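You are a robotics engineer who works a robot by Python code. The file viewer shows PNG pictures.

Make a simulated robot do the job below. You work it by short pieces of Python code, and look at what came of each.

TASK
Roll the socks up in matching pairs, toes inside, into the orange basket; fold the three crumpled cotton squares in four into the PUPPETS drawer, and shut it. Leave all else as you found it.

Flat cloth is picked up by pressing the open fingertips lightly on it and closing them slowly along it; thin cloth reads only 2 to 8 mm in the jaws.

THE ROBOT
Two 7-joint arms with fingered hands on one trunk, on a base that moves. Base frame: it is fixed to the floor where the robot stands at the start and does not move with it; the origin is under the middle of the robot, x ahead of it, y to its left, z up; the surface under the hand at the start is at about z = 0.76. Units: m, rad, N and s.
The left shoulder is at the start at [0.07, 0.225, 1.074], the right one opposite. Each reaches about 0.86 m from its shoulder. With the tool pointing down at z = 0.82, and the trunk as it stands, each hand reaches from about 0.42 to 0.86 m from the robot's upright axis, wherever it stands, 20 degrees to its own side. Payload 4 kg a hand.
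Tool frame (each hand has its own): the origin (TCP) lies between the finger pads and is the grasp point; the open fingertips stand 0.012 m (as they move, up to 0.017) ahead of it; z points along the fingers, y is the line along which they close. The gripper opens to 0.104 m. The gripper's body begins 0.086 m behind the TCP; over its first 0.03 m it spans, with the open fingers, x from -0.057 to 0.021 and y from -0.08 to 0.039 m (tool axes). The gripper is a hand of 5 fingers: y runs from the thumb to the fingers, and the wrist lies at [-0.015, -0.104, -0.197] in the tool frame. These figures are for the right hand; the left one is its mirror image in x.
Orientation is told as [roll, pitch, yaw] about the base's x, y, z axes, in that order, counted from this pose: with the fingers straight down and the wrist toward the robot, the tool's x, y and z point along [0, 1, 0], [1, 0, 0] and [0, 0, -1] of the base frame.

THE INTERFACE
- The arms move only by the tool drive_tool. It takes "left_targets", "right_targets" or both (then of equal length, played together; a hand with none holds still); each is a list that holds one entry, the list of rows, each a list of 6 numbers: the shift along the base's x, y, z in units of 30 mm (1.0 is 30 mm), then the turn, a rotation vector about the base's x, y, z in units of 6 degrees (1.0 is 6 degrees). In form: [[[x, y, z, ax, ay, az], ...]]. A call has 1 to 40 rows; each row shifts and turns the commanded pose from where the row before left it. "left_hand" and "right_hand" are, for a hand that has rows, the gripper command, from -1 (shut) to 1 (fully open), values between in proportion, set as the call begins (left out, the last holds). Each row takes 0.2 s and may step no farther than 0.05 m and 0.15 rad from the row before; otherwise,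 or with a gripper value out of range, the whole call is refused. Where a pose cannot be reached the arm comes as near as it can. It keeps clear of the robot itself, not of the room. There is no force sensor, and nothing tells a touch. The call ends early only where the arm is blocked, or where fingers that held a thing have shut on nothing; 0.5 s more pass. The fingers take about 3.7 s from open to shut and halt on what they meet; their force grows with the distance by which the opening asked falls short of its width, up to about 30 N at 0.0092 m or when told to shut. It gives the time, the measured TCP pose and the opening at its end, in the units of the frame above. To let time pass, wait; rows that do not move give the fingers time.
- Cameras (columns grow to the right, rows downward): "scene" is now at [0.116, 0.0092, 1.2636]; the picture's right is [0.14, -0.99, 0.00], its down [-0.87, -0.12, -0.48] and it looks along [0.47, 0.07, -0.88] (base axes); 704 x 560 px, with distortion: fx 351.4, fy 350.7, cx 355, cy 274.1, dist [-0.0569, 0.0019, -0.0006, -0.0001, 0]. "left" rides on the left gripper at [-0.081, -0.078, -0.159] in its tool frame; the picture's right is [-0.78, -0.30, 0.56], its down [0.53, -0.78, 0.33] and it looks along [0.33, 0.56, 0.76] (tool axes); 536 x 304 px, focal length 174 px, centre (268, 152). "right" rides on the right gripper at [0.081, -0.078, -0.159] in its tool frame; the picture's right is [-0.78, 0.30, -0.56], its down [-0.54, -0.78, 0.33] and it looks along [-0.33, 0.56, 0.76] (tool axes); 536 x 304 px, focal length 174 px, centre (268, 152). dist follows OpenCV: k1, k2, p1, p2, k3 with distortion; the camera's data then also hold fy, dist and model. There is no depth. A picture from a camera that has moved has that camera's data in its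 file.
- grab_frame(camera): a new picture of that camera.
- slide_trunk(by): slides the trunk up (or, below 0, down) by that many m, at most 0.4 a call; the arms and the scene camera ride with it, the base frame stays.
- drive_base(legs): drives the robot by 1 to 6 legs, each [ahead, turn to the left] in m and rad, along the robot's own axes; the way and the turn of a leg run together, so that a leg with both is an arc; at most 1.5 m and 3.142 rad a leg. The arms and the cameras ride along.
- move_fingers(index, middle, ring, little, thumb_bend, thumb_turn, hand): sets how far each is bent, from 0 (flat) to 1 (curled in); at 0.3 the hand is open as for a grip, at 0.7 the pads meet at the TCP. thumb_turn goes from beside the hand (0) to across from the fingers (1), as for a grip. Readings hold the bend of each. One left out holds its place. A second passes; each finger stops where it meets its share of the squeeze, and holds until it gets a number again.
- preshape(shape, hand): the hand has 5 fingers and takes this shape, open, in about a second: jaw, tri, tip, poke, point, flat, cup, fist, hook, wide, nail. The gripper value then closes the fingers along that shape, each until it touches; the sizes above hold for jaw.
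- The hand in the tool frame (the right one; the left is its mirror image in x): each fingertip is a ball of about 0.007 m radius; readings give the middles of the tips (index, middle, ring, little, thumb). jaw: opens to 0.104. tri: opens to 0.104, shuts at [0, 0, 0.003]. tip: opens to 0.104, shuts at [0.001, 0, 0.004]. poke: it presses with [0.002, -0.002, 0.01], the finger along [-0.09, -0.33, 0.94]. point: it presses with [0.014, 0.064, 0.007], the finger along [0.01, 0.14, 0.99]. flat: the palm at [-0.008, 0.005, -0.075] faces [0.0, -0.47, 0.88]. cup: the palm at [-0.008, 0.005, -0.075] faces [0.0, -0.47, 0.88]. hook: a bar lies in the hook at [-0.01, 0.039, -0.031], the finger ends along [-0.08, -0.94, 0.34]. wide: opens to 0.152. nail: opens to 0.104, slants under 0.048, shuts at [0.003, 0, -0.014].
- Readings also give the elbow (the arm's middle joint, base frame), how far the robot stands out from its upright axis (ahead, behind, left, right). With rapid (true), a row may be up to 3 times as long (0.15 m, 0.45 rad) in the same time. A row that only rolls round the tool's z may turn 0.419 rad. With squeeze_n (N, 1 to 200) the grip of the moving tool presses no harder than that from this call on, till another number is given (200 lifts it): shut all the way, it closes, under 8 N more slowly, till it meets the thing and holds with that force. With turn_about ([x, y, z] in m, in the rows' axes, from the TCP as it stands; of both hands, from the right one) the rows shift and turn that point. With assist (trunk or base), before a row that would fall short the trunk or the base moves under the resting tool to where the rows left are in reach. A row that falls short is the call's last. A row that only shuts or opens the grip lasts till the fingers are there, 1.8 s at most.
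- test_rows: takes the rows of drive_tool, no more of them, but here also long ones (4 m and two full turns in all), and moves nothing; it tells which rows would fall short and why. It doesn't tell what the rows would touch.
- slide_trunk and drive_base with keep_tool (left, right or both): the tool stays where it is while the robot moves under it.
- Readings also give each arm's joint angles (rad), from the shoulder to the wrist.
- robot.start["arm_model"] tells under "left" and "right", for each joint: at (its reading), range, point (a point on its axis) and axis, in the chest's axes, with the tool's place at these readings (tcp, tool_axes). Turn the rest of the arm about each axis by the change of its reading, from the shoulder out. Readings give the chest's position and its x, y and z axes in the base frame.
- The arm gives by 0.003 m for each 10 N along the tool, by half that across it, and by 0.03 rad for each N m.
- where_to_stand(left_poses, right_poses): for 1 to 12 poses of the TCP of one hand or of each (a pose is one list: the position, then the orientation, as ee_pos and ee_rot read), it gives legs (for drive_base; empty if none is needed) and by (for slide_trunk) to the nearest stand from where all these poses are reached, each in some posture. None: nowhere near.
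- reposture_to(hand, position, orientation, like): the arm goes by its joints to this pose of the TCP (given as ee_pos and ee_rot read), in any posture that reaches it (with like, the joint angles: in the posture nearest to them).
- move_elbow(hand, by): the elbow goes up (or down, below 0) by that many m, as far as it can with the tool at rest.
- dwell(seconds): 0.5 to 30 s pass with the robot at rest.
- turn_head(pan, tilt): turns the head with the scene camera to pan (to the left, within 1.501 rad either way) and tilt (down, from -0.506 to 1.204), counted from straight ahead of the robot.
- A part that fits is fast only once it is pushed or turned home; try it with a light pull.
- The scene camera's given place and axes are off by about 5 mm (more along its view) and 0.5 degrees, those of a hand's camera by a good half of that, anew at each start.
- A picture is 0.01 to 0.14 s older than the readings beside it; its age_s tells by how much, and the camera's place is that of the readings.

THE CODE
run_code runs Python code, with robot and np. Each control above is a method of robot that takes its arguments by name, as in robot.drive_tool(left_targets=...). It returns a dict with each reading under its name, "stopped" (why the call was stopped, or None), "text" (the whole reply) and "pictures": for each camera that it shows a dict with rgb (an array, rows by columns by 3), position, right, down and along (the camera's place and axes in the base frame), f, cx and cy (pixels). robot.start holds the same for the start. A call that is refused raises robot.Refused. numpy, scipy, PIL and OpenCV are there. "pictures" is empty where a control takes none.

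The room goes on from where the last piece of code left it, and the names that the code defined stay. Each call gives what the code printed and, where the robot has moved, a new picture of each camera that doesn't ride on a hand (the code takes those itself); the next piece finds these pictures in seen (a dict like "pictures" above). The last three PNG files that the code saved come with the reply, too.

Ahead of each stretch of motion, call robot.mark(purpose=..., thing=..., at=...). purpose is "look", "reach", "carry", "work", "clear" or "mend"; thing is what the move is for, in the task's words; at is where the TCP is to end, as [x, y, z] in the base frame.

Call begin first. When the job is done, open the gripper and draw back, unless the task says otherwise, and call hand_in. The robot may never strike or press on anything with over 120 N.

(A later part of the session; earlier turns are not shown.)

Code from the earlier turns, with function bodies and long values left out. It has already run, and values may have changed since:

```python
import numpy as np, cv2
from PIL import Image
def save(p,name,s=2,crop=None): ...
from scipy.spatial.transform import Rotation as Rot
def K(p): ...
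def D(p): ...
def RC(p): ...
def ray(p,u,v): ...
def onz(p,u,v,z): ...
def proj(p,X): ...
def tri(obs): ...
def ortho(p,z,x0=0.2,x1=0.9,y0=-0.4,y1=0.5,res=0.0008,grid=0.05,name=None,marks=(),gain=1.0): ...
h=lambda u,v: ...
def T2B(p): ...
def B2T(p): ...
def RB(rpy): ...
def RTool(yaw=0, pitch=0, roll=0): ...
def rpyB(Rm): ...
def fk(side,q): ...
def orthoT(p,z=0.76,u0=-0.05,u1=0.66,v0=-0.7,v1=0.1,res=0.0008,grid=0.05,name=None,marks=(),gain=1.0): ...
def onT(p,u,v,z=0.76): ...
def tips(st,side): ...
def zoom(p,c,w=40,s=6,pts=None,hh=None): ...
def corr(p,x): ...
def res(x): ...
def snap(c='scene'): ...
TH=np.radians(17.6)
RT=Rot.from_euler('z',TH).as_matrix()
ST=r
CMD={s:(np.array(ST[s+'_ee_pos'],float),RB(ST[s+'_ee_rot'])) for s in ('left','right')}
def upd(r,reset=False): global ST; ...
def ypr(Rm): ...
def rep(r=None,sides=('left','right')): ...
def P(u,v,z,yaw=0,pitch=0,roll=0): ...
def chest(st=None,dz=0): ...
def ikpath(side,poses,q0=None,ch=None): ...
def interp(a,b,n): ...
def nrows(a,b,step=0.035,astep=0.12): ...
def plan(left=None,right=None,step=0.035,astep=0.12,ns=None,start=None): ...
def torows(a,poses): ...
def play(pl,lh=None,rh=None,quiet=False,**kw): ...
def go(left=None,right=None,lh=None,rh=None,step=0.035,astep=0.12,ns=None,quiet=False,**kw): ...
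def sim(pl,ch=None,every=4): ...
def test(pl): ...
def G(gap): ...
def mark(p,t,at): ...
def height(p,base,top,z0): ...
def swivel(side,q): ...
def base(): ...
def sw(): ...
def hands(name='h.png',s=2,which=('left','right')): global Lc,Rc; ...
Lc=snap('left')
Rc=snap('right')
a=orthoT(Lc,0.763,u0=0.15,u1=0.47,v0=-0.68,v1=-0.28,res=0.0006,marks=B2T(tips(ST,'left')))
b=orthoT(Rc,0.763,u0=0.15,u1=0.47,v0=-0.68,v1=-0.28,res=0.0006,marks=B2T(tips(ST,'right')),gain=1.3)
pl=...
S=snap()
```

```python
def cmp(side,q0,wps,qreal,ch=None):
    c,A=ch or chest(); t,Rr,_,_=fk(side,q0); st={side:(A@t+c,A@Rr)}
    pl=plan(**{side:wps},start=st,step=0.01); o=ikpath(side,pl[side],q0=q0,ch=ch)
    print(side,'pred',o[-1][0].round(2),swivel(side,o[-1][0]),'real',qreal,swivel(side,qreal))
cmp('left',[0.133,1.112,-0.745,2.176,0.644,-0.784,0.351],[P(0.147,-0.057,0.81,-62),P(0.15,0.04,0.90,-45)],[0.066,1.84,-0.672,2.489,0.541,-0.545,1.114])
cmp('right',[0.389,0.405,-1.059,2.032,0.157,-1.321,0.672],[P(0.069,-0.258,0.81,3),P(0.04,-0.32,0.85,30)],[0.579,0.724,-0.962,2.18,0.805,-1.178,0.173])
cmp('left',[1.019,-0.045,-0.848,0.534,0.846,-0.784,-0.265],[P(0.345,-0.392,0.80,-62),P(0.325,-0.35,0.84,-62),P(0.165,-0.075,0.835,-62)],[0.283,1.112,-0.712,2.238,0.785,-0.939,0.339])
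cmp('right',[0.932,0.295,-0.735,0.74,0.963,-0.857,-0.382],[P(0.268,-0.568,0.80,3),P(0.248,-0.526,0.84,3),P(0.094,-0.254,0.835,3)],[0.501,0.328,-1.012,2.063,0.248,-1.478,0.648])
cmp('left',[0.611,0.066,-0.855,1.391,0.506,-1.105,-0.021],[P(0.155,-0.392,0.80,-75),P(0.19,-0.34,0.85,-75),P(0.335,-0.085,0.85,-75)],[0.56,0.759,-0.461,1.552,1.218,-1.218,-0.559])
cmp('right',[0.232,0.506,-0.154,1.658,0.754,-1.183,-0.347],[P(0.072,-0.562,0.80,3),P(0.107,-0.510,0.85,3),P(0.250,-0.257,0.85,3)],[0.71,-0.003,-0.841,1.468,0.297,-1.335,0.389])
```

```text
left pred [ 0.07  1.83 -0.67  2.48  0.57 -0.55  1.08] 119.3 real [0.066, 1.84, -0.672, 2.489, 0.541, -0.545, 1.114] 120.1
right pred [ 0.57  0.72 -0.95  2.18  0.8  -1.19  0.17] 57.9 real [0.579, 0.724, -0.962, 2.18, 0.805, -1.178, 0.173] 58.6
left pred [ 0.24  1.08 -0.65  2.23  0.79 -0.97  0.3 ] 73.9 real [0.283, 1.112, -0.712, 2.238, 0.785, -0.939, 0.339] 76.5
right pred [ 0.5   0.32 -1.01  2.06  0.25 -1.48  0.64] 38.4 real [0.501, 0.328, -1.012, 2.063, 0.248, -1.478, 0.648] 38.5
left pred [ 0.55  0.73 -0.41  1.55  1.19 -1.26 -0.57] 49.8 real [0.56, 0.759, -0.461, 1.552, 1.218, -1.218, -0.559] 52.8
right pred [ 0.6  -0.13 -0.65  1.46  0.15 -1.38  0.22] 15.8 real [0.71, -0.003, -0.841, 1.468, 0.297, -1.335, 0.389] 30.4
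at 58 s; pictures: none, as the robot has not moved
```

```python
def setswivel(side,q,target):
    q=np.array(q,float); t0,R0_,_,_=fk(side,q)
    for it in range(400):
        t,Rr,pts,ax=fk(side,q); J=np.vstack([np.cross(ax,t-pts).T,ax.T])
        n=np.linalg.svd(J)[2][-1]; s=swivel(side,q)
        if abs(s-target)<0.6: break
        if abs(swivel(side,q+n*0.02)-target)>abs(swivel(side,q-n*0.02)-target): n=-n
        e=np.r_[t0-t,Rot.from_matrix(R0_@Rr.T).as_rotvec()]
        q=q+n*0.012+np.linalg.pinv(J)@e
    return q
def simw(side,wps,q0=None,ch=None,start=None):
    c,A=ch or chest(); q=np.array(ST[side+'_joint angles'] if q0 is None else q0,float)
    t,Rr,_,_=fk(side,q); cur=start or (A@t+c,A@Rr)
    for w in wps:
        o=ikpath(side,interp(cur,w,nrows(cur,w,0.015,0.08)),q0=q,ch=(c,A)); q=o[-1][0]; cur=w
        print(' ',B2T(w[0]).round(3),ypr(w[1]).round(),'q',q.round(2),'sw',swivel(side,q),'elb',o[-1][1].round(2),'minv %.3f'%min(x[1][1] for x in o),'wr',o[-1][2].round(2),'ERR %.3f'%max(x[3] for x in o) if max(x[3] for x in o)>1e-3 else '')
    return q
def standch(u,v,hd,z=1.194):
    p=T2B([u,v,z]); return p,Rot.from_euler('z',TH+np.radians(hd)).as_matrix()
np.set_printoptions(linewidth=200,suppress=True)
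wp=[P(0.045,-0.272,0.775,37,8),P(0.06,-0.26,0.80,37,0),P(0.125,-0.205,0.80,40,-50),P(0.08,-0.245,0.78,45,15),P(0.15,-0.13,0.81,80,-55),P(0.15,-0.17,0.79,90,25),P(0.15,-0.08,0.81,90,-55)]
for s in (58,40,25):
    print(s); simw('right',wp,q0=setswivel('right',ST['right_joint angles'],s))
```

```text
58
  [ 0.045 -0.272  0.775] [37.  8.  0.] q [ 0.43  0.66 -1.05  2.03  0.7  -0.85 -0.01] sw 55.6 elb [-0.31 -0.54  0.95] minv -0.561 wr [-0.05 -0.36  0.96] 
  [ 0.06 -0.26  0.8 ] [37. -0.  0.] q [ 0.55  0.54 -1.07  2.02  0.71 -1.13  0.07] sw 51.9 elb [-0.26 -0.52  0.95] minv -0.534 wr [-0.01 -0.33  1.  ] 
  [ 0.125 -0.205  0.8  ] [ 40. -50.   0.] q [ 0.98 -0.24 -1.3   0.97  0.87 -1.79 -0.02] sw 54.0 elb [-0.05 -0.35  1.02] minv -0.515 wr [ 0.2  -0.16  1.01] 
  [ 0.08  -0.245  0.78 ] [45. 15.  0.] q [ 0.47  0.58 -1.05  1.89  0.92 -0.74 -0.29] sw 53.8 elb [-0.28 -0.53  0.94] minv -0.525 wr [-0.02 -0.36  0.94] 
  [ 0.15 -0.13  0.81] [ 80. -55.   0.] q [ 1.06 -0.4  -1.56  0.74  0.91 -1.71 -0.54] sw 68.3 elb [-0.04 -0.3   1.05] minv -0.519 wr [ 0.2  -0.11  0.98] ERR 0.119
  [ 0.15 -0.17  0.79] [90. 25. -0.] q [ 0.72  0.08 -0.93  1.09  1.68 -1.3  -1.47] sw 40.1 elb [-0.13 -0.42  0.95] minv -0.429 wr [ 0.17 -0.35  0.92] ERR 0.068
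  [ 0.15 -0.08  0.81] [ 90. -55.  -0.] q [ 1.03 -0.4  -1.6   0.72  0.88 -1.7  -0.63] sw 69.2 elb [-0.04 -0.29  1.04] minv -0.426 wr [ 0.19 -0.11  0.96] ERR 0.205
40
  [ 0.045 -0.272  0.775] [37.  8.  0.] q [ 0.19  0.5  -0.74  2.03  0.7  -1.03 -0.27] sw 37.7 elb [-0.33 -0.48  0.91] minv -0.499 wr [-0.05 -0.36  0.96] 
  [ 0.06 -0.26  0.8 ] [37. -0.  0.] q [ 0.33  0.39 -0.79  2.02  0.64 -1.29 -0.15] sw 34.3 elb [-0.28 -0.46  0.9 ] minv -0.473 wr [-0.01 -0.33  1.  ] 
  [ 0.125 -0.205  0.8  ] [ 40. -50.   0.] q [ 0.86 -0.29 -1.07  0.97  0.59 -1.88 -0.13] sw 37.6 elb [-0.07 -0.32  1.  ] minv -0.457 wr [ 0.2  -0.16  1.01] 
  [ 0.08  -0.245  0.78 ] [45. 15.  0.] q [ 0.25  0.43 -0.75  1.89  0.89 -0.94 -0.51] sw 35.8 elb [-0.31 -0.47  0.9 ] minv -0.466 wr [-0.02 -0.36  0.94] 
  [ 0.15 -0.13  0.81] [ 80. -55.   0.] q [ 1.02 -0.4  -1.48  0.74  0.81 -1.74 -0.57] sw 62.4 elb [-0.04 -0.29  1.04] minv -0.462 wr [ 0.2  -0.11  0.98] ERR 0.118
  [ 0.15 -0.17  0.79] [90. 25. -0.] q [ 0.7   0.07 -0.89  1.09  1.63 -1.33 -1.47] sw 36.9 elb [-0.14 -0.42  0.95] minv -0.422 wr [ 0.17 -0.35  0.92] ERR 0.068
  [ 0.15 -0.08  0.81] [ 90. -55.  -0.] q [ 1.03 -0.4  -1.59  0.72  0.87 -1.7  -0.63] sw 68.9 elb [-0.04 -0.29  1.04] minv -0.419 wr [ 0.19 -0.11  0.96] ERR 0.205
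25
  [ 0.045 -0.272  0.775] [37.  8.  0.] q [ 0.05  0.33 -0.54  2.03  0.66 -1.17 -0.46] sw 23.2 elb [-0.35 -0.42  0.88] minv -0.439 wr [-0.05 -0.36  0.96] 
  [ 0.06 -0.26  0.8 ] [37. -0.  0.] q [ 0.19  0.24 -0.61  2.02  0.56 -1.41 -0.33] sw 20.5 elb [-0.29 -0.41  0.88] minv -0.414 wr [-0.01 -0.33  1.  ] 
  [ 0.125 -0.205  0.8  ] [ 40. -50.   0.] q [ 0.78 -0.34 -0.91  0.97  0.38 -1.92 -0.22] sw 25.6 elb [-0.08 -0.3   0.98] minv -0.404 wr [ 0.2  -0.16  1.01] 
  [ 0.08  -0.245  0.78 ] [45. 15.  0.] q [ 0.12  0.27 -0.56  1.89  0.84 -1.1  -0.67] sw 21.6 elb [-0.32 -0.41  0.88] minv -0.410 wr [-0.02 -0.36  0.94] 
  [ 0.15 -0.13  0.81] [ 80. -55.   0.] q [ 1.   -0.4  -1.44  0.74  0.76 -1.75 -0.58] sw 59.7 elb [-0.04 -0.29  1.04] minv -0.409 wr [ 0.2  -0.11  0.98] ERR 0.117
  [ 0.15 -0.17  0.79] [90. 25. -0.] q [ 0.69  0.06 -0.86  1.09  1.61 -1.34 -1.47] sw 35.5 elb [-0.14 -0.41  0.95] minv -0.419 wr [ 0.17 -0.35  0.92] ERR 0.069
  [ 0.15 -0.08  0.81] [ 90. -55.  -0.] q [ 1.03 -0.4  -1.59  0.72  0.87 -1.71 -0.63] sw 68.8 elb [-0.04 -0.29  1.04] minv -0.416 wr [ 0.19 -0.11  0.96] ERR 0.204
at 58 s; pictures: none, as the robot has not moved
```

```python
def iksw(side,pose,ch,sw0,q0=None):
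    q0=q0 if q0 is not None else [0.4,0.45,-0.5,1.8,0.6,-1.2,0.0]
    c,A=ch; t,Rr,_,_=fk(side,q0); cur=(A@t+c,A@Rr)
    o=ikpath(side,interp(cur,pose,8),q0=q0,ch=ch); return setswivel(side,o[-1][0],sw0)
def evalseq(side,wps,ch,sw0=40):
    q=iksw(side,wps[0],ch,sw0); cur=wps[0]; Q=[];ev=[];er=[]
    for w in wps:
        o=ikpath(side,interp(cur,w,nrows(cur,w,0.04,0.2)),q0=q,ch=ch); q=o[-1][0]; cur=w
        Q+=[x[0] for x in o]; ev+=[x[1][1] for x in o]; er+=[x[3] for x in o]
    Q=np.array(Q); return dict(q2=round(Q[:,1].min(),2),q4=(round(Q[:,3].min(),2),round(Q[:,3].max(),2)),q6=round(np.abs(Q[:,5]).max(),2),ev=round(min(ev),3),err=round(max(er),3))
red=[P(0.045,-0.272,0.775,37,8),P(0.125,-0.205,0.80,40,-45),P(0.08,-0.245,0.78,45,15),P(0.15,-0.14,0.81,70,-45),P(0.15,-0.17,0.79,85,25),P(0.15,-0.08,0.81,85,-45)]
teal=[(p+RT@[0.19,0,0],Rm) for p,Rm in red]
for hd in (0,15,30):
  for d in (0,0.12):
    for z in (1.194,1.26):
        ch=standch(-0.30-d*np.cos(np.radians(hd)),-0.08-d*np.sin(np.radians(hd)),hd,z)
        f=lambda e:' '.join('%s=%s'%(k,np.array(v)) for k,v in e.items())
        print(hd,d,z,'RED',f(evalseq('right',red,ch)),'| TEAL',f(evalseq('right',teal,ch)))
```

```text
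0 0 1.194 RED q2=-0.01 q4=[1.36 2.28] q6=2.01 ev=-0.526 err=0.015 | TEAL q2=-0.4 q4=[0.03 1.74] q6=2.01 ev=-0.574 err=2.698
0 0 1.26 RED q2=-0.1 q4=[1.22 2.08] q6=1.93 ev=-0.45 err=0.0 | TEAL q2=-0.38 q4=[0.03 1.56] q6=2.01 ev=-0.601 err=2.553
0 0.12 1.194 RED q2=-0.23 q4=[0.64 1.97] q6=1.83 ev=-0.475 err=0.0 | TEAL q2=-0.38 q4=[0.03 1.22] q6=2.01 ev=-0.635 err=2.572
0 0.12 1.26 RED q2=-0.4 q4=[0.17 1.79] q6=1.65 ev=-0.463 err=0.0 | TEAL q2=-0.4 q4=[0.03 1.01] q6=2.01 ev=-0.477 err=2.795
15 0 1.194 RED q2=0.12 q4=[1.64 2.38] q6=2.01 ev=-0.551 err=0.02 | TEAL q2=0.04 q4=[0.64 1.91] q6=1.8 ev=-0.452 err=0.0
15 0 1.26 RED q2=0.04 q4=[1.51 2.19] q6=2.01 ev=-0.377 err=0.001 | TEAL q2=-0.13 q4=[0.15 1.73] q6=1.62 ev=-0.437 err=0.0
15 0.12 1.194 RED q2=0.09 q4=[1.06 2.14] q6=1.97 ev=-0.483 err=0.0 | TEAL q2=0.07 q4=[0.03 1.51] q6=2.01 ev=-0.53 err=2.046
15 0.12 1.26 RED q2=0.02 q4=[0.88 1.96] q6=1.81 ev=-0.466 err=0.0 | TEAL q2=-0.06 q4=[0.23 1.33] q6=1.4 ev=-0.444 err=0.137
30 0 1.194 RED q2=-0.24 q4=[1.88 2.43] q6=2.01 ev=-0.508 err=0.029 | TEAL q2=0.36 q4=[1.12 2.01] q6=1.9 ev=-0.428 err=0.0
30 0 1.26 RED q2=-0.33 q4=[1.72 2.25] q6=2.01 ev=-0.269 err=0.019 | TEAL q2=0.31 q4=[0.96 1.83] q6=1.76 ev=-0.4 err=0.0
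30 0.12 1.194 RED q2=0.2 q4=[1.37 2.28] q6=2.01 ev=-0.51 err=0.013 | TEAL q2=0.12 q4=[0.03 1.73] q6=2.01 ev=-0.597 err=2.844
30 0.12 1.26 RED q2=0.17 q4=[1.23 2.08] q6=1.92 ev=-0.447 err=0.0 | TEAL q2=0.18 q4=[0.03 1.56] q6=2.01 ev=-0.582 err=2.48
at 58 s; pictures: none, as the robot has not moved
```

```python
q=np.array(ST['right_joint angles']); b=base()[0]
for z in (1.21,1.23,1.25):
    o=ikpath('right',[CMD['right']],q0=q,ch=standch(*b,-26,z)); q=o[-1][0]; print(z,q.round(2),o[-1][1].round(3))
for hd in range(-22,21,6):
    o=ikpath('right',[CMD['right']],q0=q,ch=standch(*b,hd,1.25)); q=o[-1][0]; print(hd,q.round(2),o[-1][1].round(3),swivel('right',q))
red=[P(0.045,-0.272,0.775,37,8),P(0.125,-0.205,0.80,40,-40),P(0.08,-0.245,0.78,45,15),P(0.15,-0.14,0.81,70,-40),P(0.15,-0.17,0.79,85,25),P(0.15,-0.08,0.81,85,-40)]
simw('right',red,q0=q,ch=standch(*b,20,1.25)); print()
simw('right',red,ch=standch(*b,20,1.25)); print()
```

```text
1.21 [ 0.56  0.72 -0.98  2.14  0.78 -1.14  0.15] [-0.293 -0.562  0.996]
1.23 [ 0.53  0.71 -0.99  2.1   0.75 -1.09  0.13] [-0.298 -0.558  1.01 ]
1.25 [ 0.5   0.71 -1.01  2.06  0.73 -1.04  0.11] [-0.303 -0.554  1.025]
-22 [ 0.45  0.79 -0.97  2.11  0.7  -1.02  0.17] [-0.296 -0.565  1.035] 61.8
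-16 [ 0.35  0.92 -0.91  2.18  0.66 -0.96  0.26] [-0.283 -0.583  1.055] 67.7
-10 [ 0.24  1.05 -0.85  2.25  0.61 -0.89  0.38] [-0.265 -0.599  1.082] 75.6
-4 [ 0.09  1.2  -0.77  2.31  0.52 -0.8   0.54] [-0.241 -0.614  1.119] 86.0
2 [-0.1   1.36 -0.69  2.35  0.35 -0.69  0.79] [-0.204 -0.622  1.167] 99.9
8 [-0.32  1.54 -0.63  2.39  0.03 -0.61  1.21] [-0.145 -0.619  1.224] 119.0
14 [-0.38  1.71 -0.76  2.42 -0.37 -0.64  1.71] [-0.074 -0.595  1.274] 140.4
20 [-0.36  1.8  -0.97  2.43 -0.65 -0.73  2.04] [-0.017 -0.563  1.3  ] 158.8
  [ 0.045 -0.272  0.775] [37.  8.  0.] q [-0.37  1.41 -0.93  2.2  -0.82 -0.65  1.85] sw 142.8 elb [-0.06 -0.58  1.18] minv -0.578 wr [-0.05 -0.36  0.96] 
  [ 0.125 -0.205  0.8  ] [ 40. -40.   0.] q [ 0.55  0.92 -1.03  1.88  0.96 -1.48  0.49] sw 75.3 elb [ 0.04 -0.46  1.07] minv -0.574 wr [ 0.17 -0.19  1.02] 
  [ 0.08  -0.245  0.78 ] [45. 15.  0.] q [-0.59  1.29 -0.54  2.11 -0.95 -0.39  1.81] sw 125.1 elb [-0.09 -0.58  1.16] minv -0.578 wr [-0.02 -0.36  0.94] 
  [ 0.15 -0.14  0.81] [ 70. -40.   0.] q [ 0.78  0.72 -1.23  1.77  0.98 -1.52  0.1 ] sw 72.3 elb [ 0.09 -0.4   1.07] minv -0.574 wr [ 0.18 -0.1   1.03] 
  [ 0.15 -0.17  0.79] [85. 25.  0.] q [ 0.02  1.09 -0.7   1.69  2.38 -0.57 -1.78] sw 93.8 elb [-0.04 -0.53  1.09] minv -0.533 wr [ 0.15 -0.35  0.92] 
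  [ 0.15 -0.08  0.81] [ 85. -40.   0.] q [ 0.92  0.56 -1.4   1.67  1.01 -1.5  -0.03] sw 73.8 elb [ 0.12 -0.34  1.08] minv -0.531 wr [ 0.17 -0.03  1.03] 

  [ 0.045 -0.272  0.775] [37.  8.  0.] q [-0.91  1.18 -0.25  2.2  -0.6  -0.46  1.45] sw 125.3 elb [-0.14 -0.58  1.15] minv -0.584 wr [-0.05 -0.36  0.96] 
  [ 0.125 -0.205  0.8  ] [ 40. -40.   0.] q [ 0.41  0.85 -0.83  1.88  0.88 -1.57  0.42] sw 66.9 elb [ 0.02 -0.46  1.05] minv -0.582 wr [ 0.17 -0.19  1.02] 
  [ 0.08  -0.245  0.78 ] [45. 15.  0.] q [-0.81  1.06 -0.18  2.11 -0.43 -0.22  1.13] sw 108.5 elb [-0.16 -0.57  1.12] minv -0.576 wr [-0.02 -0.36  0.94] 
  [ 0.15 -0.14  0.81] [ 70. -40.   0.] q [ 0.68  0.69 -1.1   1.77  0.91 -1.59  0.05] sw 66.1 elb [ 0.07 -0.39  1.05] minv -0.575 wr [ 0.18 -0.1   1.03] 
  [ 0.15 -0.17  0.79] [85. 25.  0.] q [-0.05  1.04 -0.57  1.69  2.26 -0.62 -1.7 ] sw 88.9 elb [-0.05 -0.53  1.07] minv -0.532 wr [ 0.15 -0.35  0.92] 
  [ 0.15 -0.08  0.81] [ 85. -40.   0.] q [ 0.83  0.54 -1.27  1.67  0.93 -1.57 -0.08] sw 66.9 elb [ 0.1  -0.34  1.06] minv -0.530 wr [ 0.17 -0.03  1.03]
at 58 s; pictures: none, as the robot has not moved
```

```python
for hd,d,z,s in [(10,0,1.25,25),(15,0.08,1.24,30),(10,0.06,1.24,35)]:
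    print(hd,d,z,s)
    ch=standch(b[0]-d*np.cos(np.radians(hd)),b[1]-d*np.sin(np.radians(hd)),hd,z)
    simw('right',red,q0=setswivel('right',ST['right_joint angles'],s),ch=ch)
for s in (25,30,35): print(s,fk('right',setswivel('right',ST['right_joint angles'],s))[2][3]-fk('right',ST['right_joint angles'])[2][3])
```

```text
10 0 1.25 25
  [ 0.045 -0.272  0.775] [37.  8.  0.] q [-0.7   0.55  0.03  2.17  0.66 -0.65 -0.32] sw 60.5 elb [-0.33 -0.49  1.02] minv -0.488 wr [-0.05 -0.36  0.96] 
  [ 0.125 -0.205  0.8  ] [ 40. -40.   0.] q [ 0.27  0.31 -0.43  1.74  0.41 -1.9  -0.04] sw 26.6 elb [-0.07 -0.36  0.95] minv -0.478 wr [ 0.17 -0.19  1.02] 
  [ 0.08  -0.245  0.78 ] [45. 15.  0.] q [-0.58  0.6  -0.04  2.07  0.92 -0.57 -0.58] sw 59.0 elb [-0.29 -0.5   1.01] minv -0.495 wr [-0.02 -0.36  0.94] 
  [ 0.15 -0.14  0.81] [ 70. -40.   0.] q [ 0.46  0.24 -0.67  1.61  0.45 -1.87 -0.36] sw 30.0 elb [-0.02 -0.33  0.97] minv -0.485 wr [ 0.18 -0.1   1.03] 
  [ 0.15 -0.17  0.79] [85. 25.  0.] q [-0.01  0.44 -0.1   1.6   1.5  -1.24 -1.42] sw 35.7 elb [-0.15 -0.42  0.95] minv -0.428 wr [ 0.15 -0.35  0.92] 
  [ 0.15 -0.08  0.81] [ 85. -40.   0.] q [ 0.55  0.13 -0.82  1.5   0.47 -1.84 -0.49] sw 31.1 elb [-0.01 -0.29  0.98] minv -0.427 wr [ 0.17 -0.03  1.03] 
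15 0.08 1.24 30
  [ 0.045 -0.272  0.775] [37.  8.  0.] q [-0.53  0.61  0.01  2.1   0.63 -0.72 -0.16] sw 56.7 elb [-0.32 -0.51  1.  ] minv -0.513 wr [-0.05 -0.36  0.96] 
  [ 0.125 -0.205  0.8  ] [ 40. -40.   0.] q [ 0.46  0.39 -0.48  1.53  0.54 -1.83 -0.01] sw 34.6 elb [-0.07 -0.37  0.97] minv -0.506 wr [ 0.17 -0.19  1.02] 
  [ 0.08  -0.245  0.78 ] [45. 15.  0.] q [-0.41  0.65 -0.05  1.99  0.89 -0.61 -0.42] sw 56.9 elb [-0.28 -0.51  0.99] minv -0.514 wr [-0.02 -0.36  0.94] 
  [ 0.15 -0.14  0.81] [ 70. -40.   0.] q [ 0.65  0.29 -0.71  1.37  0.59 -1.78 -0.37] sw 38.4 elb [-0.03 -0.33  1.  ] minv -0.507 wr [ 0.18 -0.1   1.03] 
  [ 0.15 -0.17  0.79] [85. 25.  0.] q [ 0.16  0.48 -0.12  1.42  1.56 -1.21 -1.42] sw 37.1 elb [-0.15 -0.43  0.95] minv -0.434 wr [ 0.15 -0.35  0.92] 
  [ 0.15 -0.08  0.81] [ 85. -40.   0.] q [ 0.74  0.18 -0.84  1.26  0.61 -1.73 -0.52] sw 39.8 elb [-0.02 -0.28  1.01] minv -0.432 wr [ 0.17 -0.03  1.03] 
10 0.06 1.24 35
  [ 0.045 -0.272  0.775] [37.  8.  0.] q [-0.47  0.72 -0.13  2.1   0.6  -0.67 -0.06] sw 61.6 elb [-0.31 -0.53  1.01] minv -0.529 wr [-0.05 -0.36  0.96] 
  [ 0.125 -0.205  0.8  ] [ 40. -40.   0.] q [ 0.51  0.38 -0.6   1.53  0.58 -1.81  0.02] sw 37.3 elb [-0.07 -0.38  0.98] minv -0.522 wr [ 0.17 -0.19  1.02] 
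  [ 0.08  -0.245  0.78 ] [45. 15.  0.] q [-0.33  0.74 -0.21  1.99  0.86 -0.55 -0.34] sw 61.4 elb [-0.27 -0.53  1.  ] minv -0.528 wr [-0.02 -0.36  0.94] 
  [ 0.15 -0.14  0.81] [ 70. -40.   0.] q [ 0.69  0.26 -0.81  1.37  0.63 -1.76 -0.35] sw 40.7 elb [-0.03 -0.33  1.  ] minv -0.519 wr [ 0.18 -0.1   1.03] 
  [ 0.15 -0.17  0.79] [85. 25.  0.] q [ 0.21  0.49 -0.25  1.42  1.59 -1.19 -1.42] sw 39.5 elb [-0.15 -0.44  0.96] minv -0.441 wr [ 0.15 -0.35  0.92] 
  [ 0.15 -0.08  0.81] [ 85. -40.   0.] q [ 0.77  0.13 -0.94  1.26  0.65 -1.72 -0.5 ] sw 42.3 elb [-0.01 -0.29  1.01] minv -0.438 wr [ 0.17 -0.03  1.03] 
25 [-0.06970485  0.1031617  -0.09371353]
30 [-0.06103198  0.08494071 -0.08438707]
35 [-0.0511056   0.06638533 -0.07271531]
at 58 s; pictures: none, as the robot has not moved
```

```python
mark('reach','red socks',P(0.045,-0.272,0.78))
upd(robot.move_elbow(hand='right',by=-0.09),True); rep(); sw()
upd(robot.slide_trunk(by=0.055),True)
upd(robot.drive_base(legs=[[0,np.radians(10-base()[1])]]),True); print(base())
upd(robot.turn_head(pan=-0.38,tilt=1.0),True); rep(); sw()
simw('right',[P(0.042,-0.271,0.81,37,5),P(0.042,-0.271,0.775,37,5)])
S=snap(); orthoT(S,0.768,name='o0.png',u0=-0.02,u1=0.5,v0=-0.45,v1=0.1,res=0.0006)
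```

```text
left T [0.1492 0.0415 0.8998] ypr [-44.8  -0.   -0.1] err [0. 0. 0.] gap 0.0393 elb [0.016 0.374 1.271] q [0.063, 1.838, -0.668, 2.487, 0.545, -0.546, 1.107]
right T [ 0.0394 -0.3192  0.8501] ypr [29.9 -0.   0.2] err [0. 0. 0.] gap 0.0408 elb [-0.306 -0.446  0.893] q [0.208, 0.356, -0.475, 2.178, 0.653, -1.52, -0.215]
t 59.2 chest [-0.0542, 0.1718, 1.1947]
swivel [119.9, 26.4]
(array([-0.2984, -0.0813]), 9.56)
left T [-0.0071  0.2784  0.9545] ypr [-9.1 -0.  -0.1] err [0. 0. 0.] gap 0.0393 elb [-0.311  0.47   1.323] q [0.086, 1.833, -0.686, 2.489, 0.555, -0.55, 1.093]
right T [ 0.1152 -0.0782  0.9047] ypr [65.7 -0.1  0.1] err [0. 0. 0.] gap 0.0408 elb [-0.09  -0.384  0.947] q [0.211, 0.358, -0.48, 2.178, 0.651, -1.522, -0.211]
t 63.9 chest [-0.0541, 0.1712, 1.2489]
swivel [119.5, 26.6]
  [ 0.042 -0.271  0.81 ] [37.  5.  0.] q [-0.7   0.57  0.06  2.31  0.6  -0.82 -0.2 ] sw 57.8 elb [-0.32 -0.5   1.02] minv -0.496 wr [-0.05 -0.36  1.  ] 
  [ 0.042 -0.271  0.775] [37.  5.  0.] q [-0.68  0.55  0.01  2.2   0.59 -0.73 -0.25] sw 57.9 elb [-0.32 -0.49  1.02] minv -0.494 wr [-0.05 -0.36  0.96]
at 64 s; pictures: scene, o0.png
```

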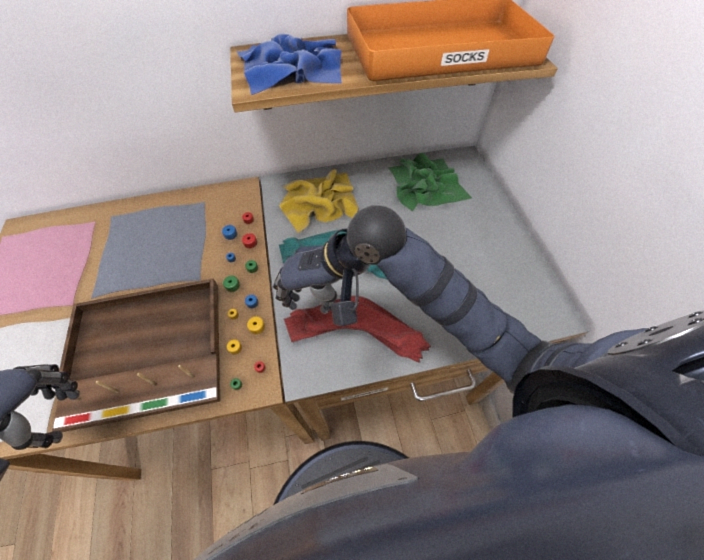

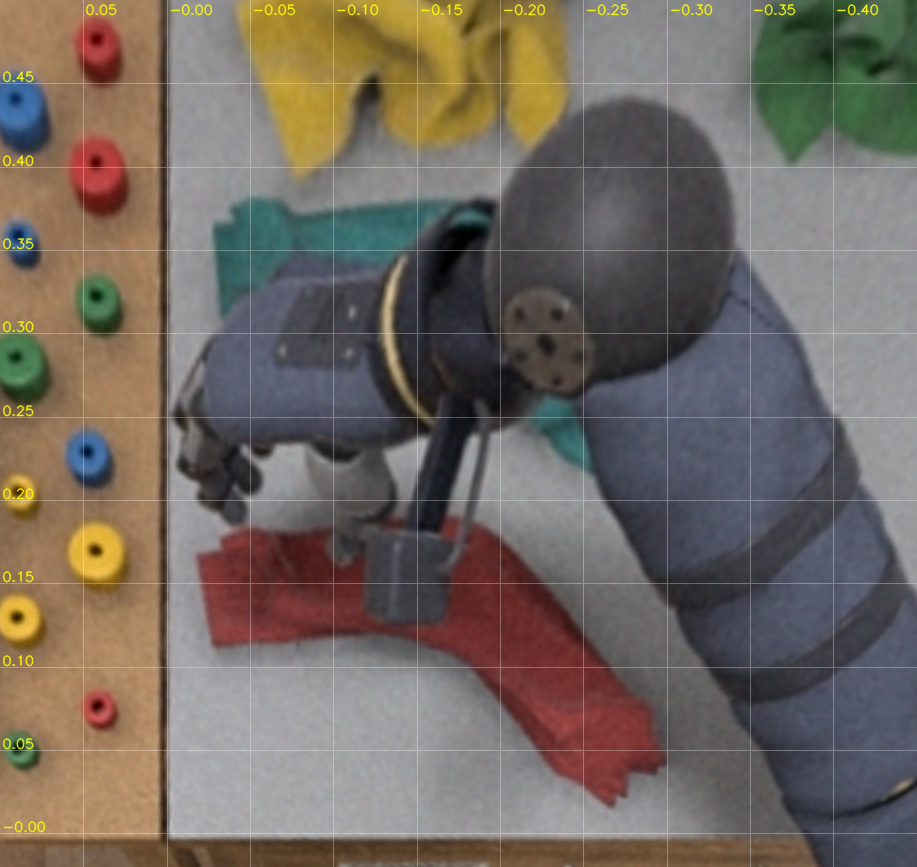

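```python
def guard(pl,vmin=-0.56):
    if 'right' in pl:
        o=ikpath('right',pl['right']); m=min(x[1][1] for x in o); e=max(x[3] for x in o)
        if m<vmin or e>2e-3: raise RuntimeError('right elbow v %.3f err %.3f'%(m,e))
    if 'left' in pl:
        o=ikpath('left',pl['left']); e=max(x[3] for x in o)
        if e>2e-3: raise RuntimeError('left err %.3f'%e)
def go(left=None,right=None,lh=None,rh=None,step=0.035,astep=0.12,ns=None,quiet=False,vmin=-0.56,**kw):
    pl=plan(left,right,step,astep,ns); guard(pl,vmin); return play(pl,lh,rh,quiet,**kw)
go(right=[P(0.052,-0.262,0.82,40,10),P(0.048,-0.2705,0.792,38,11)],step=[0.03,0.014]); sw()
hands(which=('right',))
orthoT(Rc,0.765,u0=-0.03,u1=0.22,v0=-0.38,v1=-0.1,res=0.0004,marks=B2T(tips(ST,'right')),gain=1.3,name='o1.png'); print(B2T(tips(ST,'right')).round(4))
```

```text
right T [ 0.0473 -0.2702  0.7921] ypr [38.  10.9  0.1] err [-0.7  0.3  0.1] gap 0.0408 elb [-0.328 -0.499  1.031] q [-0.737, 0.576, 0.047, 2.211, 0.709, -0.607, -0.339]
t 66.7 chest [-0.0541, 0.1712, 1.2488]
swivel [119.5, 63.7]
[[ 0.065  -0.2488  0.7932]
 [ 0.0753 -0.262   0.7935]
 [ 0.0867 -0.2747  0.7977]
 [ 0.0952 -0.2871  0.81  ]
 [ 0.0266 -0.2863  0.7842]]
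at 67 s; pictures: scene, h.png, o1.png
```

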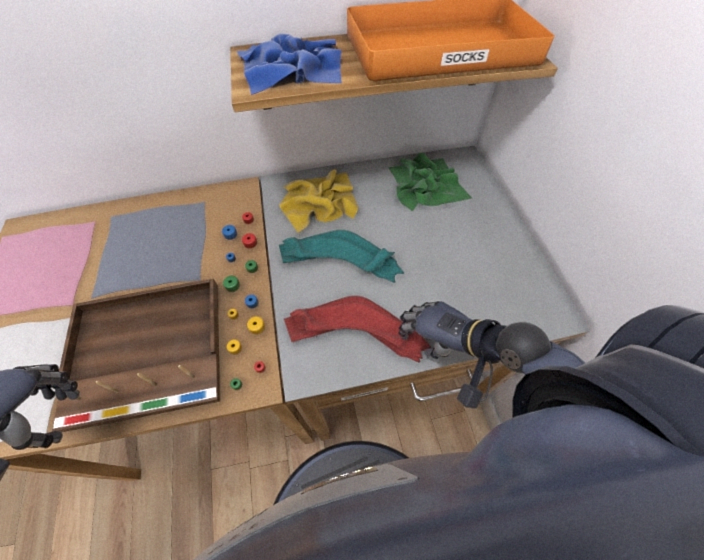

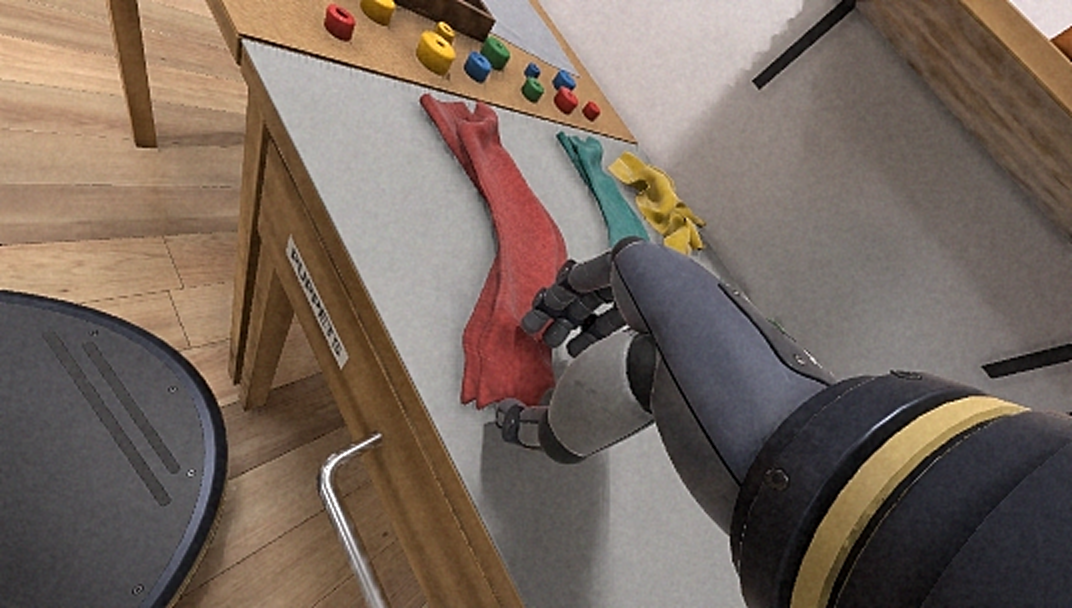

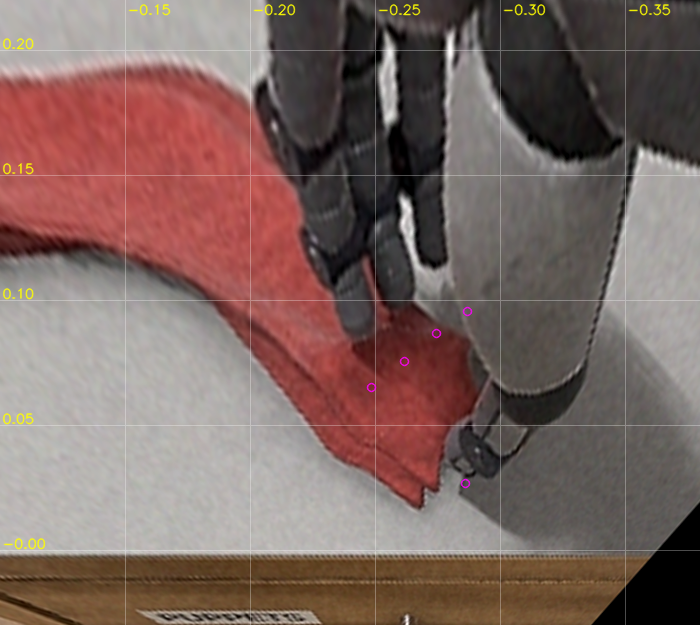

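```python
go(right=[P(0.048,-0.2705,0.778,38,11),P(0.048,-0.2705,0.7705,38,11)],step=[0.012,0.005])
mark('work','red socks',P(0.058,-0.263,0.77))
go(right=[P(0.058,-0.263,0.7695,38,24)]*2,ns=[7,2],rh=-1,squeeze_n=15)
print(ST['right_fingertips'],B2T(tips(ST,'right')).round(4))
hands(which=('right',),s=2); S=snap(); save(S,'a.png',5,(330,280,490,400))
```

```text
right T [ 0.0473 -0.2703  0.7772] ypr [38.1 10.7  0. ] err [-0.7  0.2  6.7] gap 0.0411 elb [-0.326 -0.493  1.025] q [-0.716, 0.559, 0.026, 2.161, 0.719, -0.588, -0.379]
t 67.9 chest [-0.0562, 0.1711, 1.2489]
right T [ 0.0576 -0.2621  0.7747] ypr [38.1 24.1 -0.3] err [-0.4  0.9  5.2] gap 0.0 elb [-0.303 -0.533  1.053] q [-0.742, 0.73, -0.127, 2.044, 0.944, -0.105, -0.518]
t 70.1 chest [-0.0552, 0.1711, 1.2487]
[[0.0035, 0.0042, 0.005], [-0.0108, 0.0033, 0.0048], [-0.0281, -0.0004, 0.002], [-0.0426, 0.002, -0.0129], [-0.0003, -0.0074, 0.0025]] [[ 0.0601 -0.2557  0.7718]
 [ 0.0682 -0.2675  0.7717]
 [ 0.0753 -0.2839  0.7728]
 [ 0.0812 -0.2977  0.7875]
 [ 0.0533 -0.2659  0.7694]]
at 70 s; pictures: scene, h.png, a.png
```

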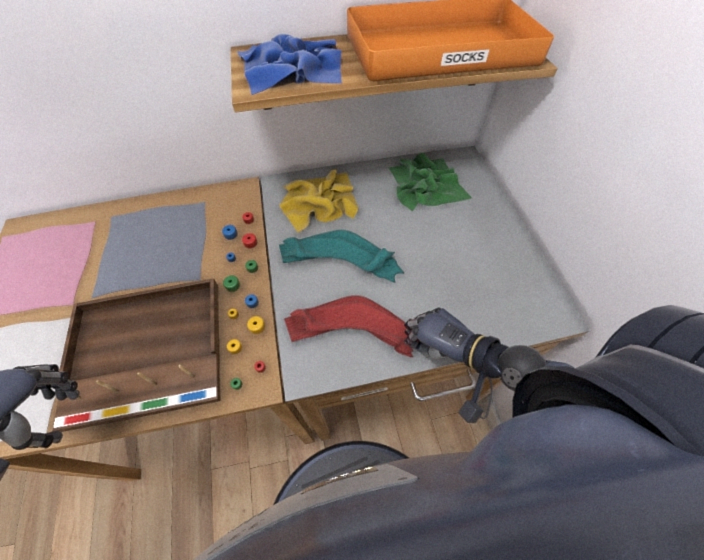

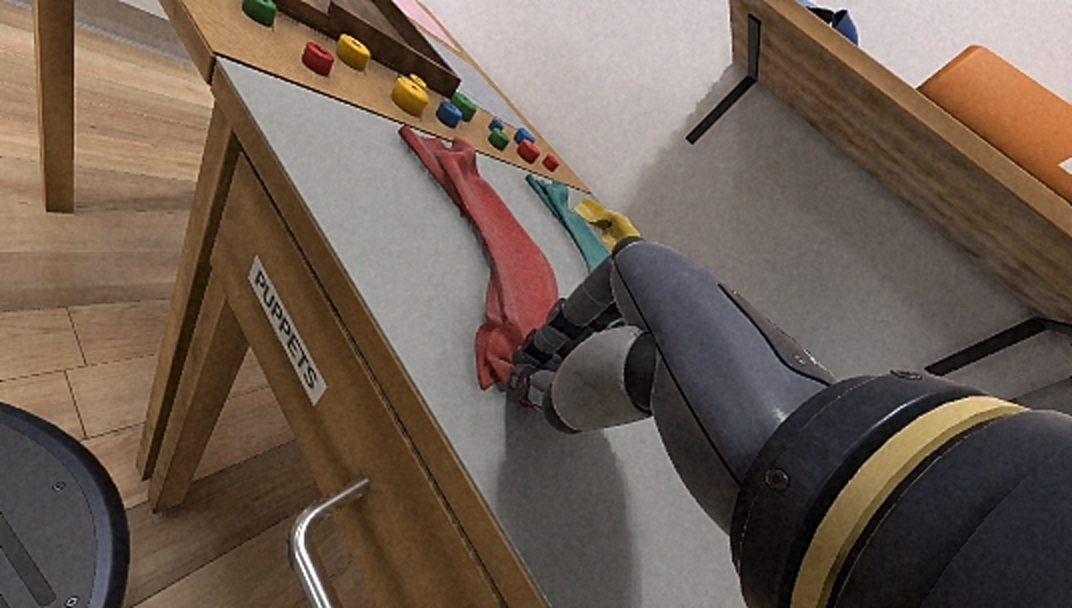

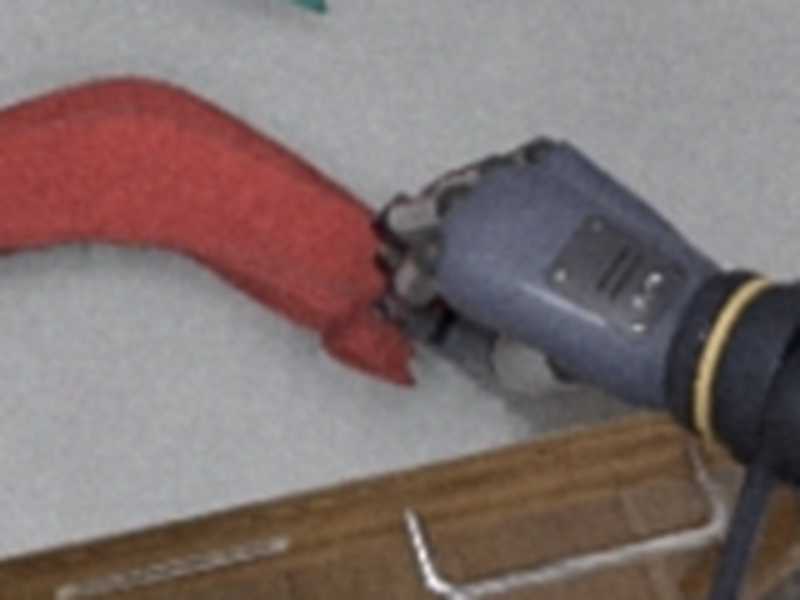

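```python
go(right=[P(0.062,-0.260,0.792,38,15),P(0.078,-0.247,0.812,39,-8)],step=0.01,astep=0.1); sw()
print(ST['right_fingertips'])
hands(); S=snap(); save(S,'a.png',5,(330,280,490,400))
```

```text
right T [ 0.0784 -0.2473  0.8126] ypr [38.7 -7.8 -0.1] err [ 0.4 -0.3  0.6] gap 0.0 elb [-0.239 -0.457  0.967] q [-0.332, 0.492, -0.086, 2.244, 0.508, -1.302, -0.134]
t 72.1 chest [-0.0535, 0.1715, 1.2491]
swivel [119.5, 37.0]
[[0.0032, 0.0025, 0.0043], [-0.0108, 0.0033, 0.0048], [-0.0281, -0.0004, 0.002], [-0.0426, 0.002, -0.0129], [-0.0003, -0.0074, 0.0025]]
at 72 s; pictures: scene, h.png, a.png
```

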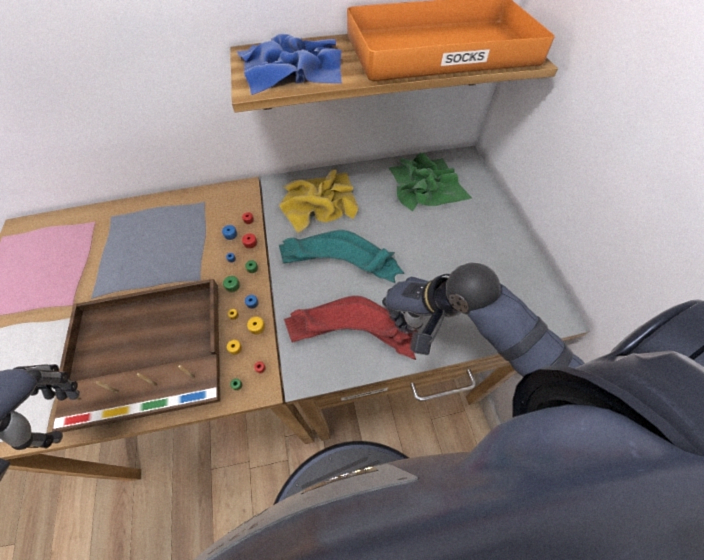

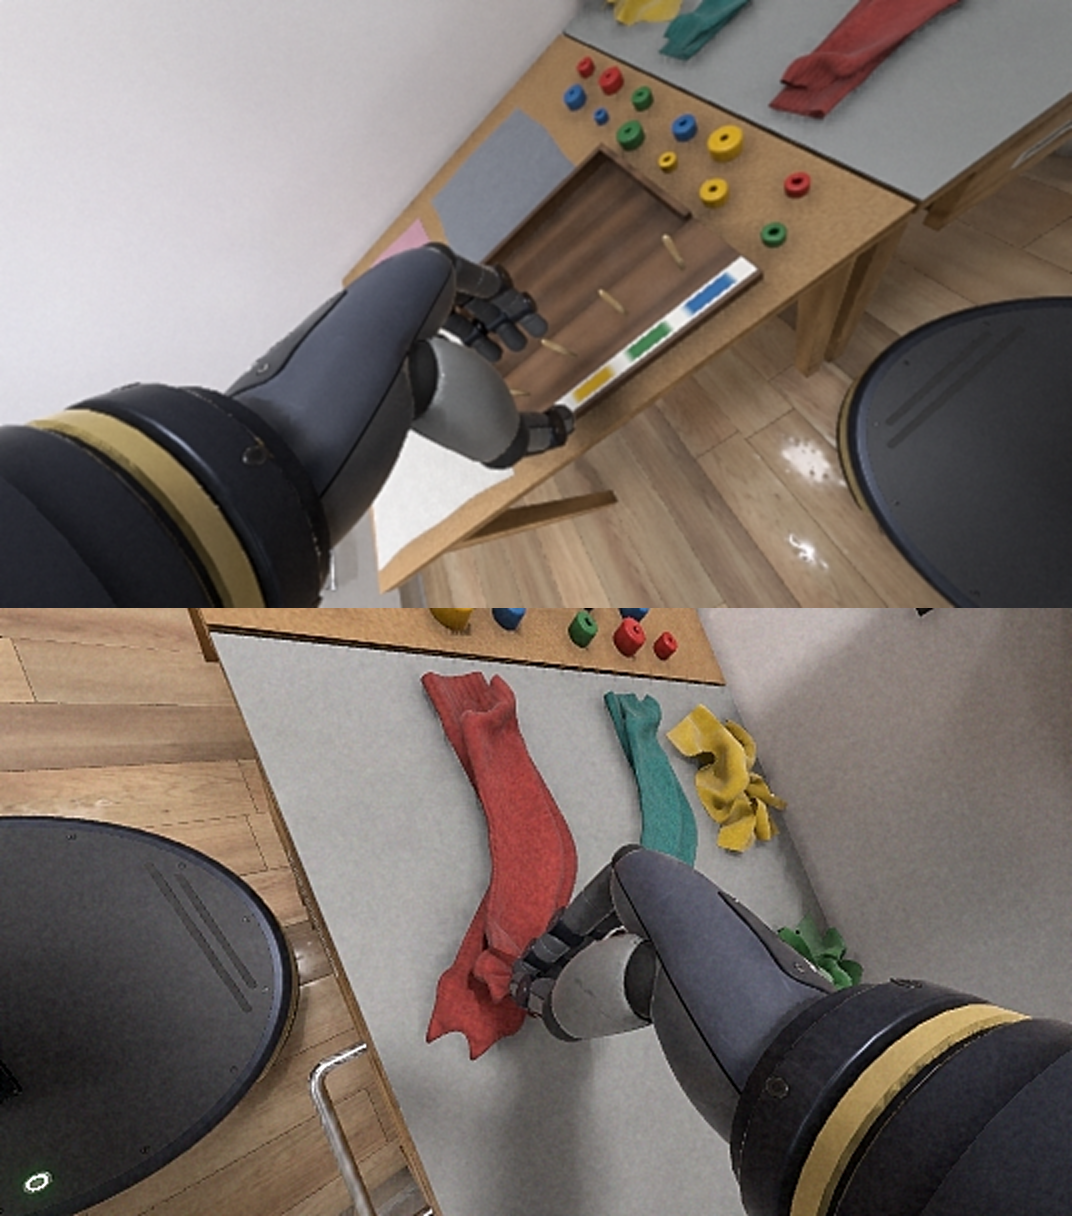

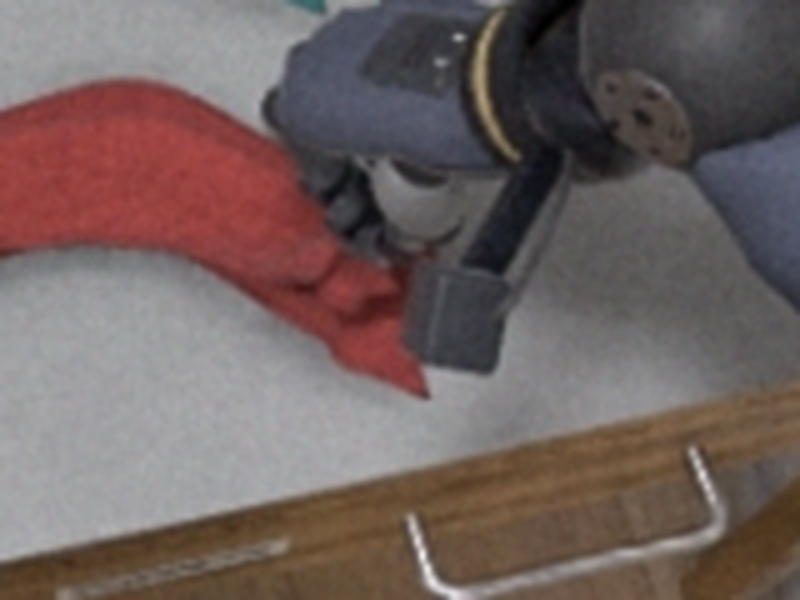

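```python
go(right=[P(0.098,-0.233,0.808,39,-25),P(0.106,-0.227,0.789,39,-30)],step=0.01,astep=0.1)
hands(which=('right',),name='a.png')
mark('clear','red socks',P(0.11,-0.225,0.83))
go(right=[P(0.106,-0.227,0.794,39,-30),P(0.116,-0.220,0.825,39,-20)],ns=[4,3],rh=G(0.028))
hands(which=('right',))
```

```text
right T [ 0.1059 -0.2267  0.7894] ypr [ 39.  -29.8  -0.1] err [-0.1  0.3  0.4] gap 0.0 elb [-0.129 -0.406  0.945] q [0.073, 0.401, -0.342, 1.943, 0.422, -1.723, -0.047]
t 73.8 chest [-0.054, 0.1713, 1.2491]
right T [ 0.1154 -0.2202  0.8259] ypr [ 39.  -20.1  -0.2] err [-0.6 -0.2  0.9] gap 0.0268 elb [-0.142 -0.418  0.947] q [0.024, 0.426, -0.267, 2.089, 0.464, -1.662, -0.045]
t 75.6 chest [-0.0543, 0.171, 1.2491]
at 76 s; pictures: scene, a.png, h.png
```

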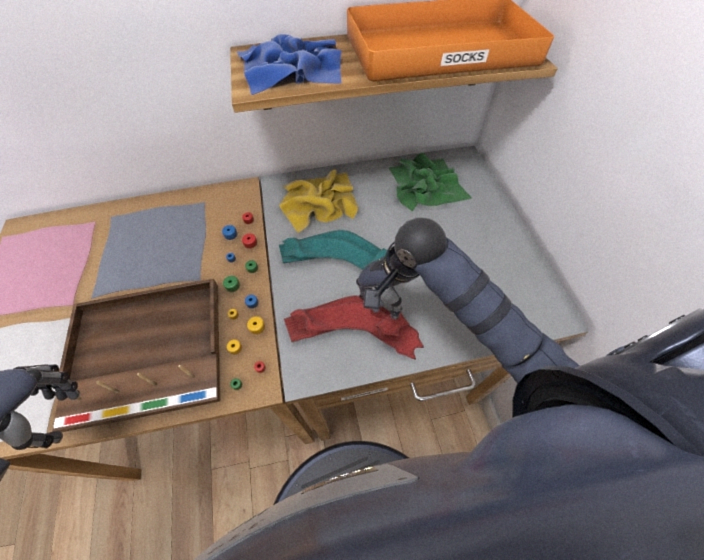

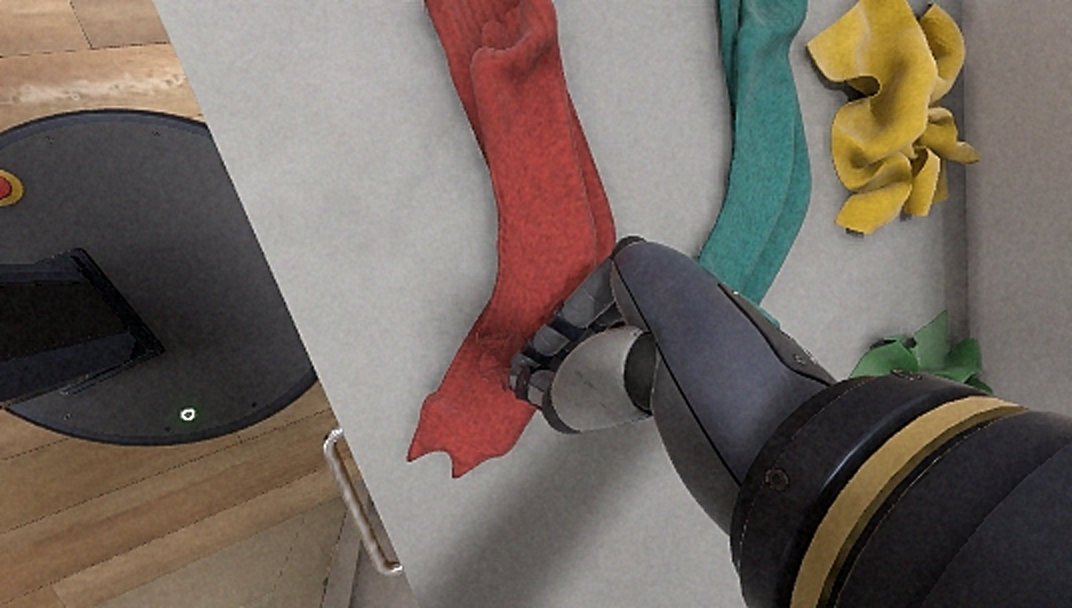

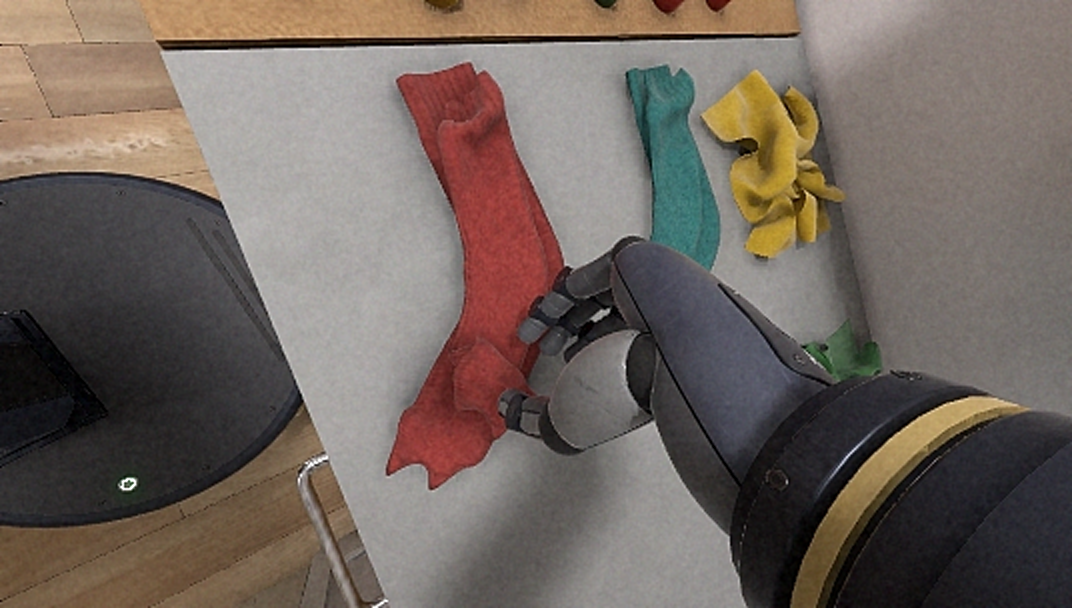

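```python
S=snap()
kw=dict(u0=-0.02,u1=0.22,v0=-0.34,v1=-0.12,res=0.0004,grid=0.02)
Image.fromarray(np.hstack([orthoT(Rc,0.764,gain=1.4,**kw),orthoT(S,0.764,**kw)])).save('o1.png')
save(np.clip(Rc['rgb']*1.6,0,255).astype(np.uint8),'a.png',8,(180,150,300,260))
```

```text
at 76 s; pictures: o1.png, a.png
```

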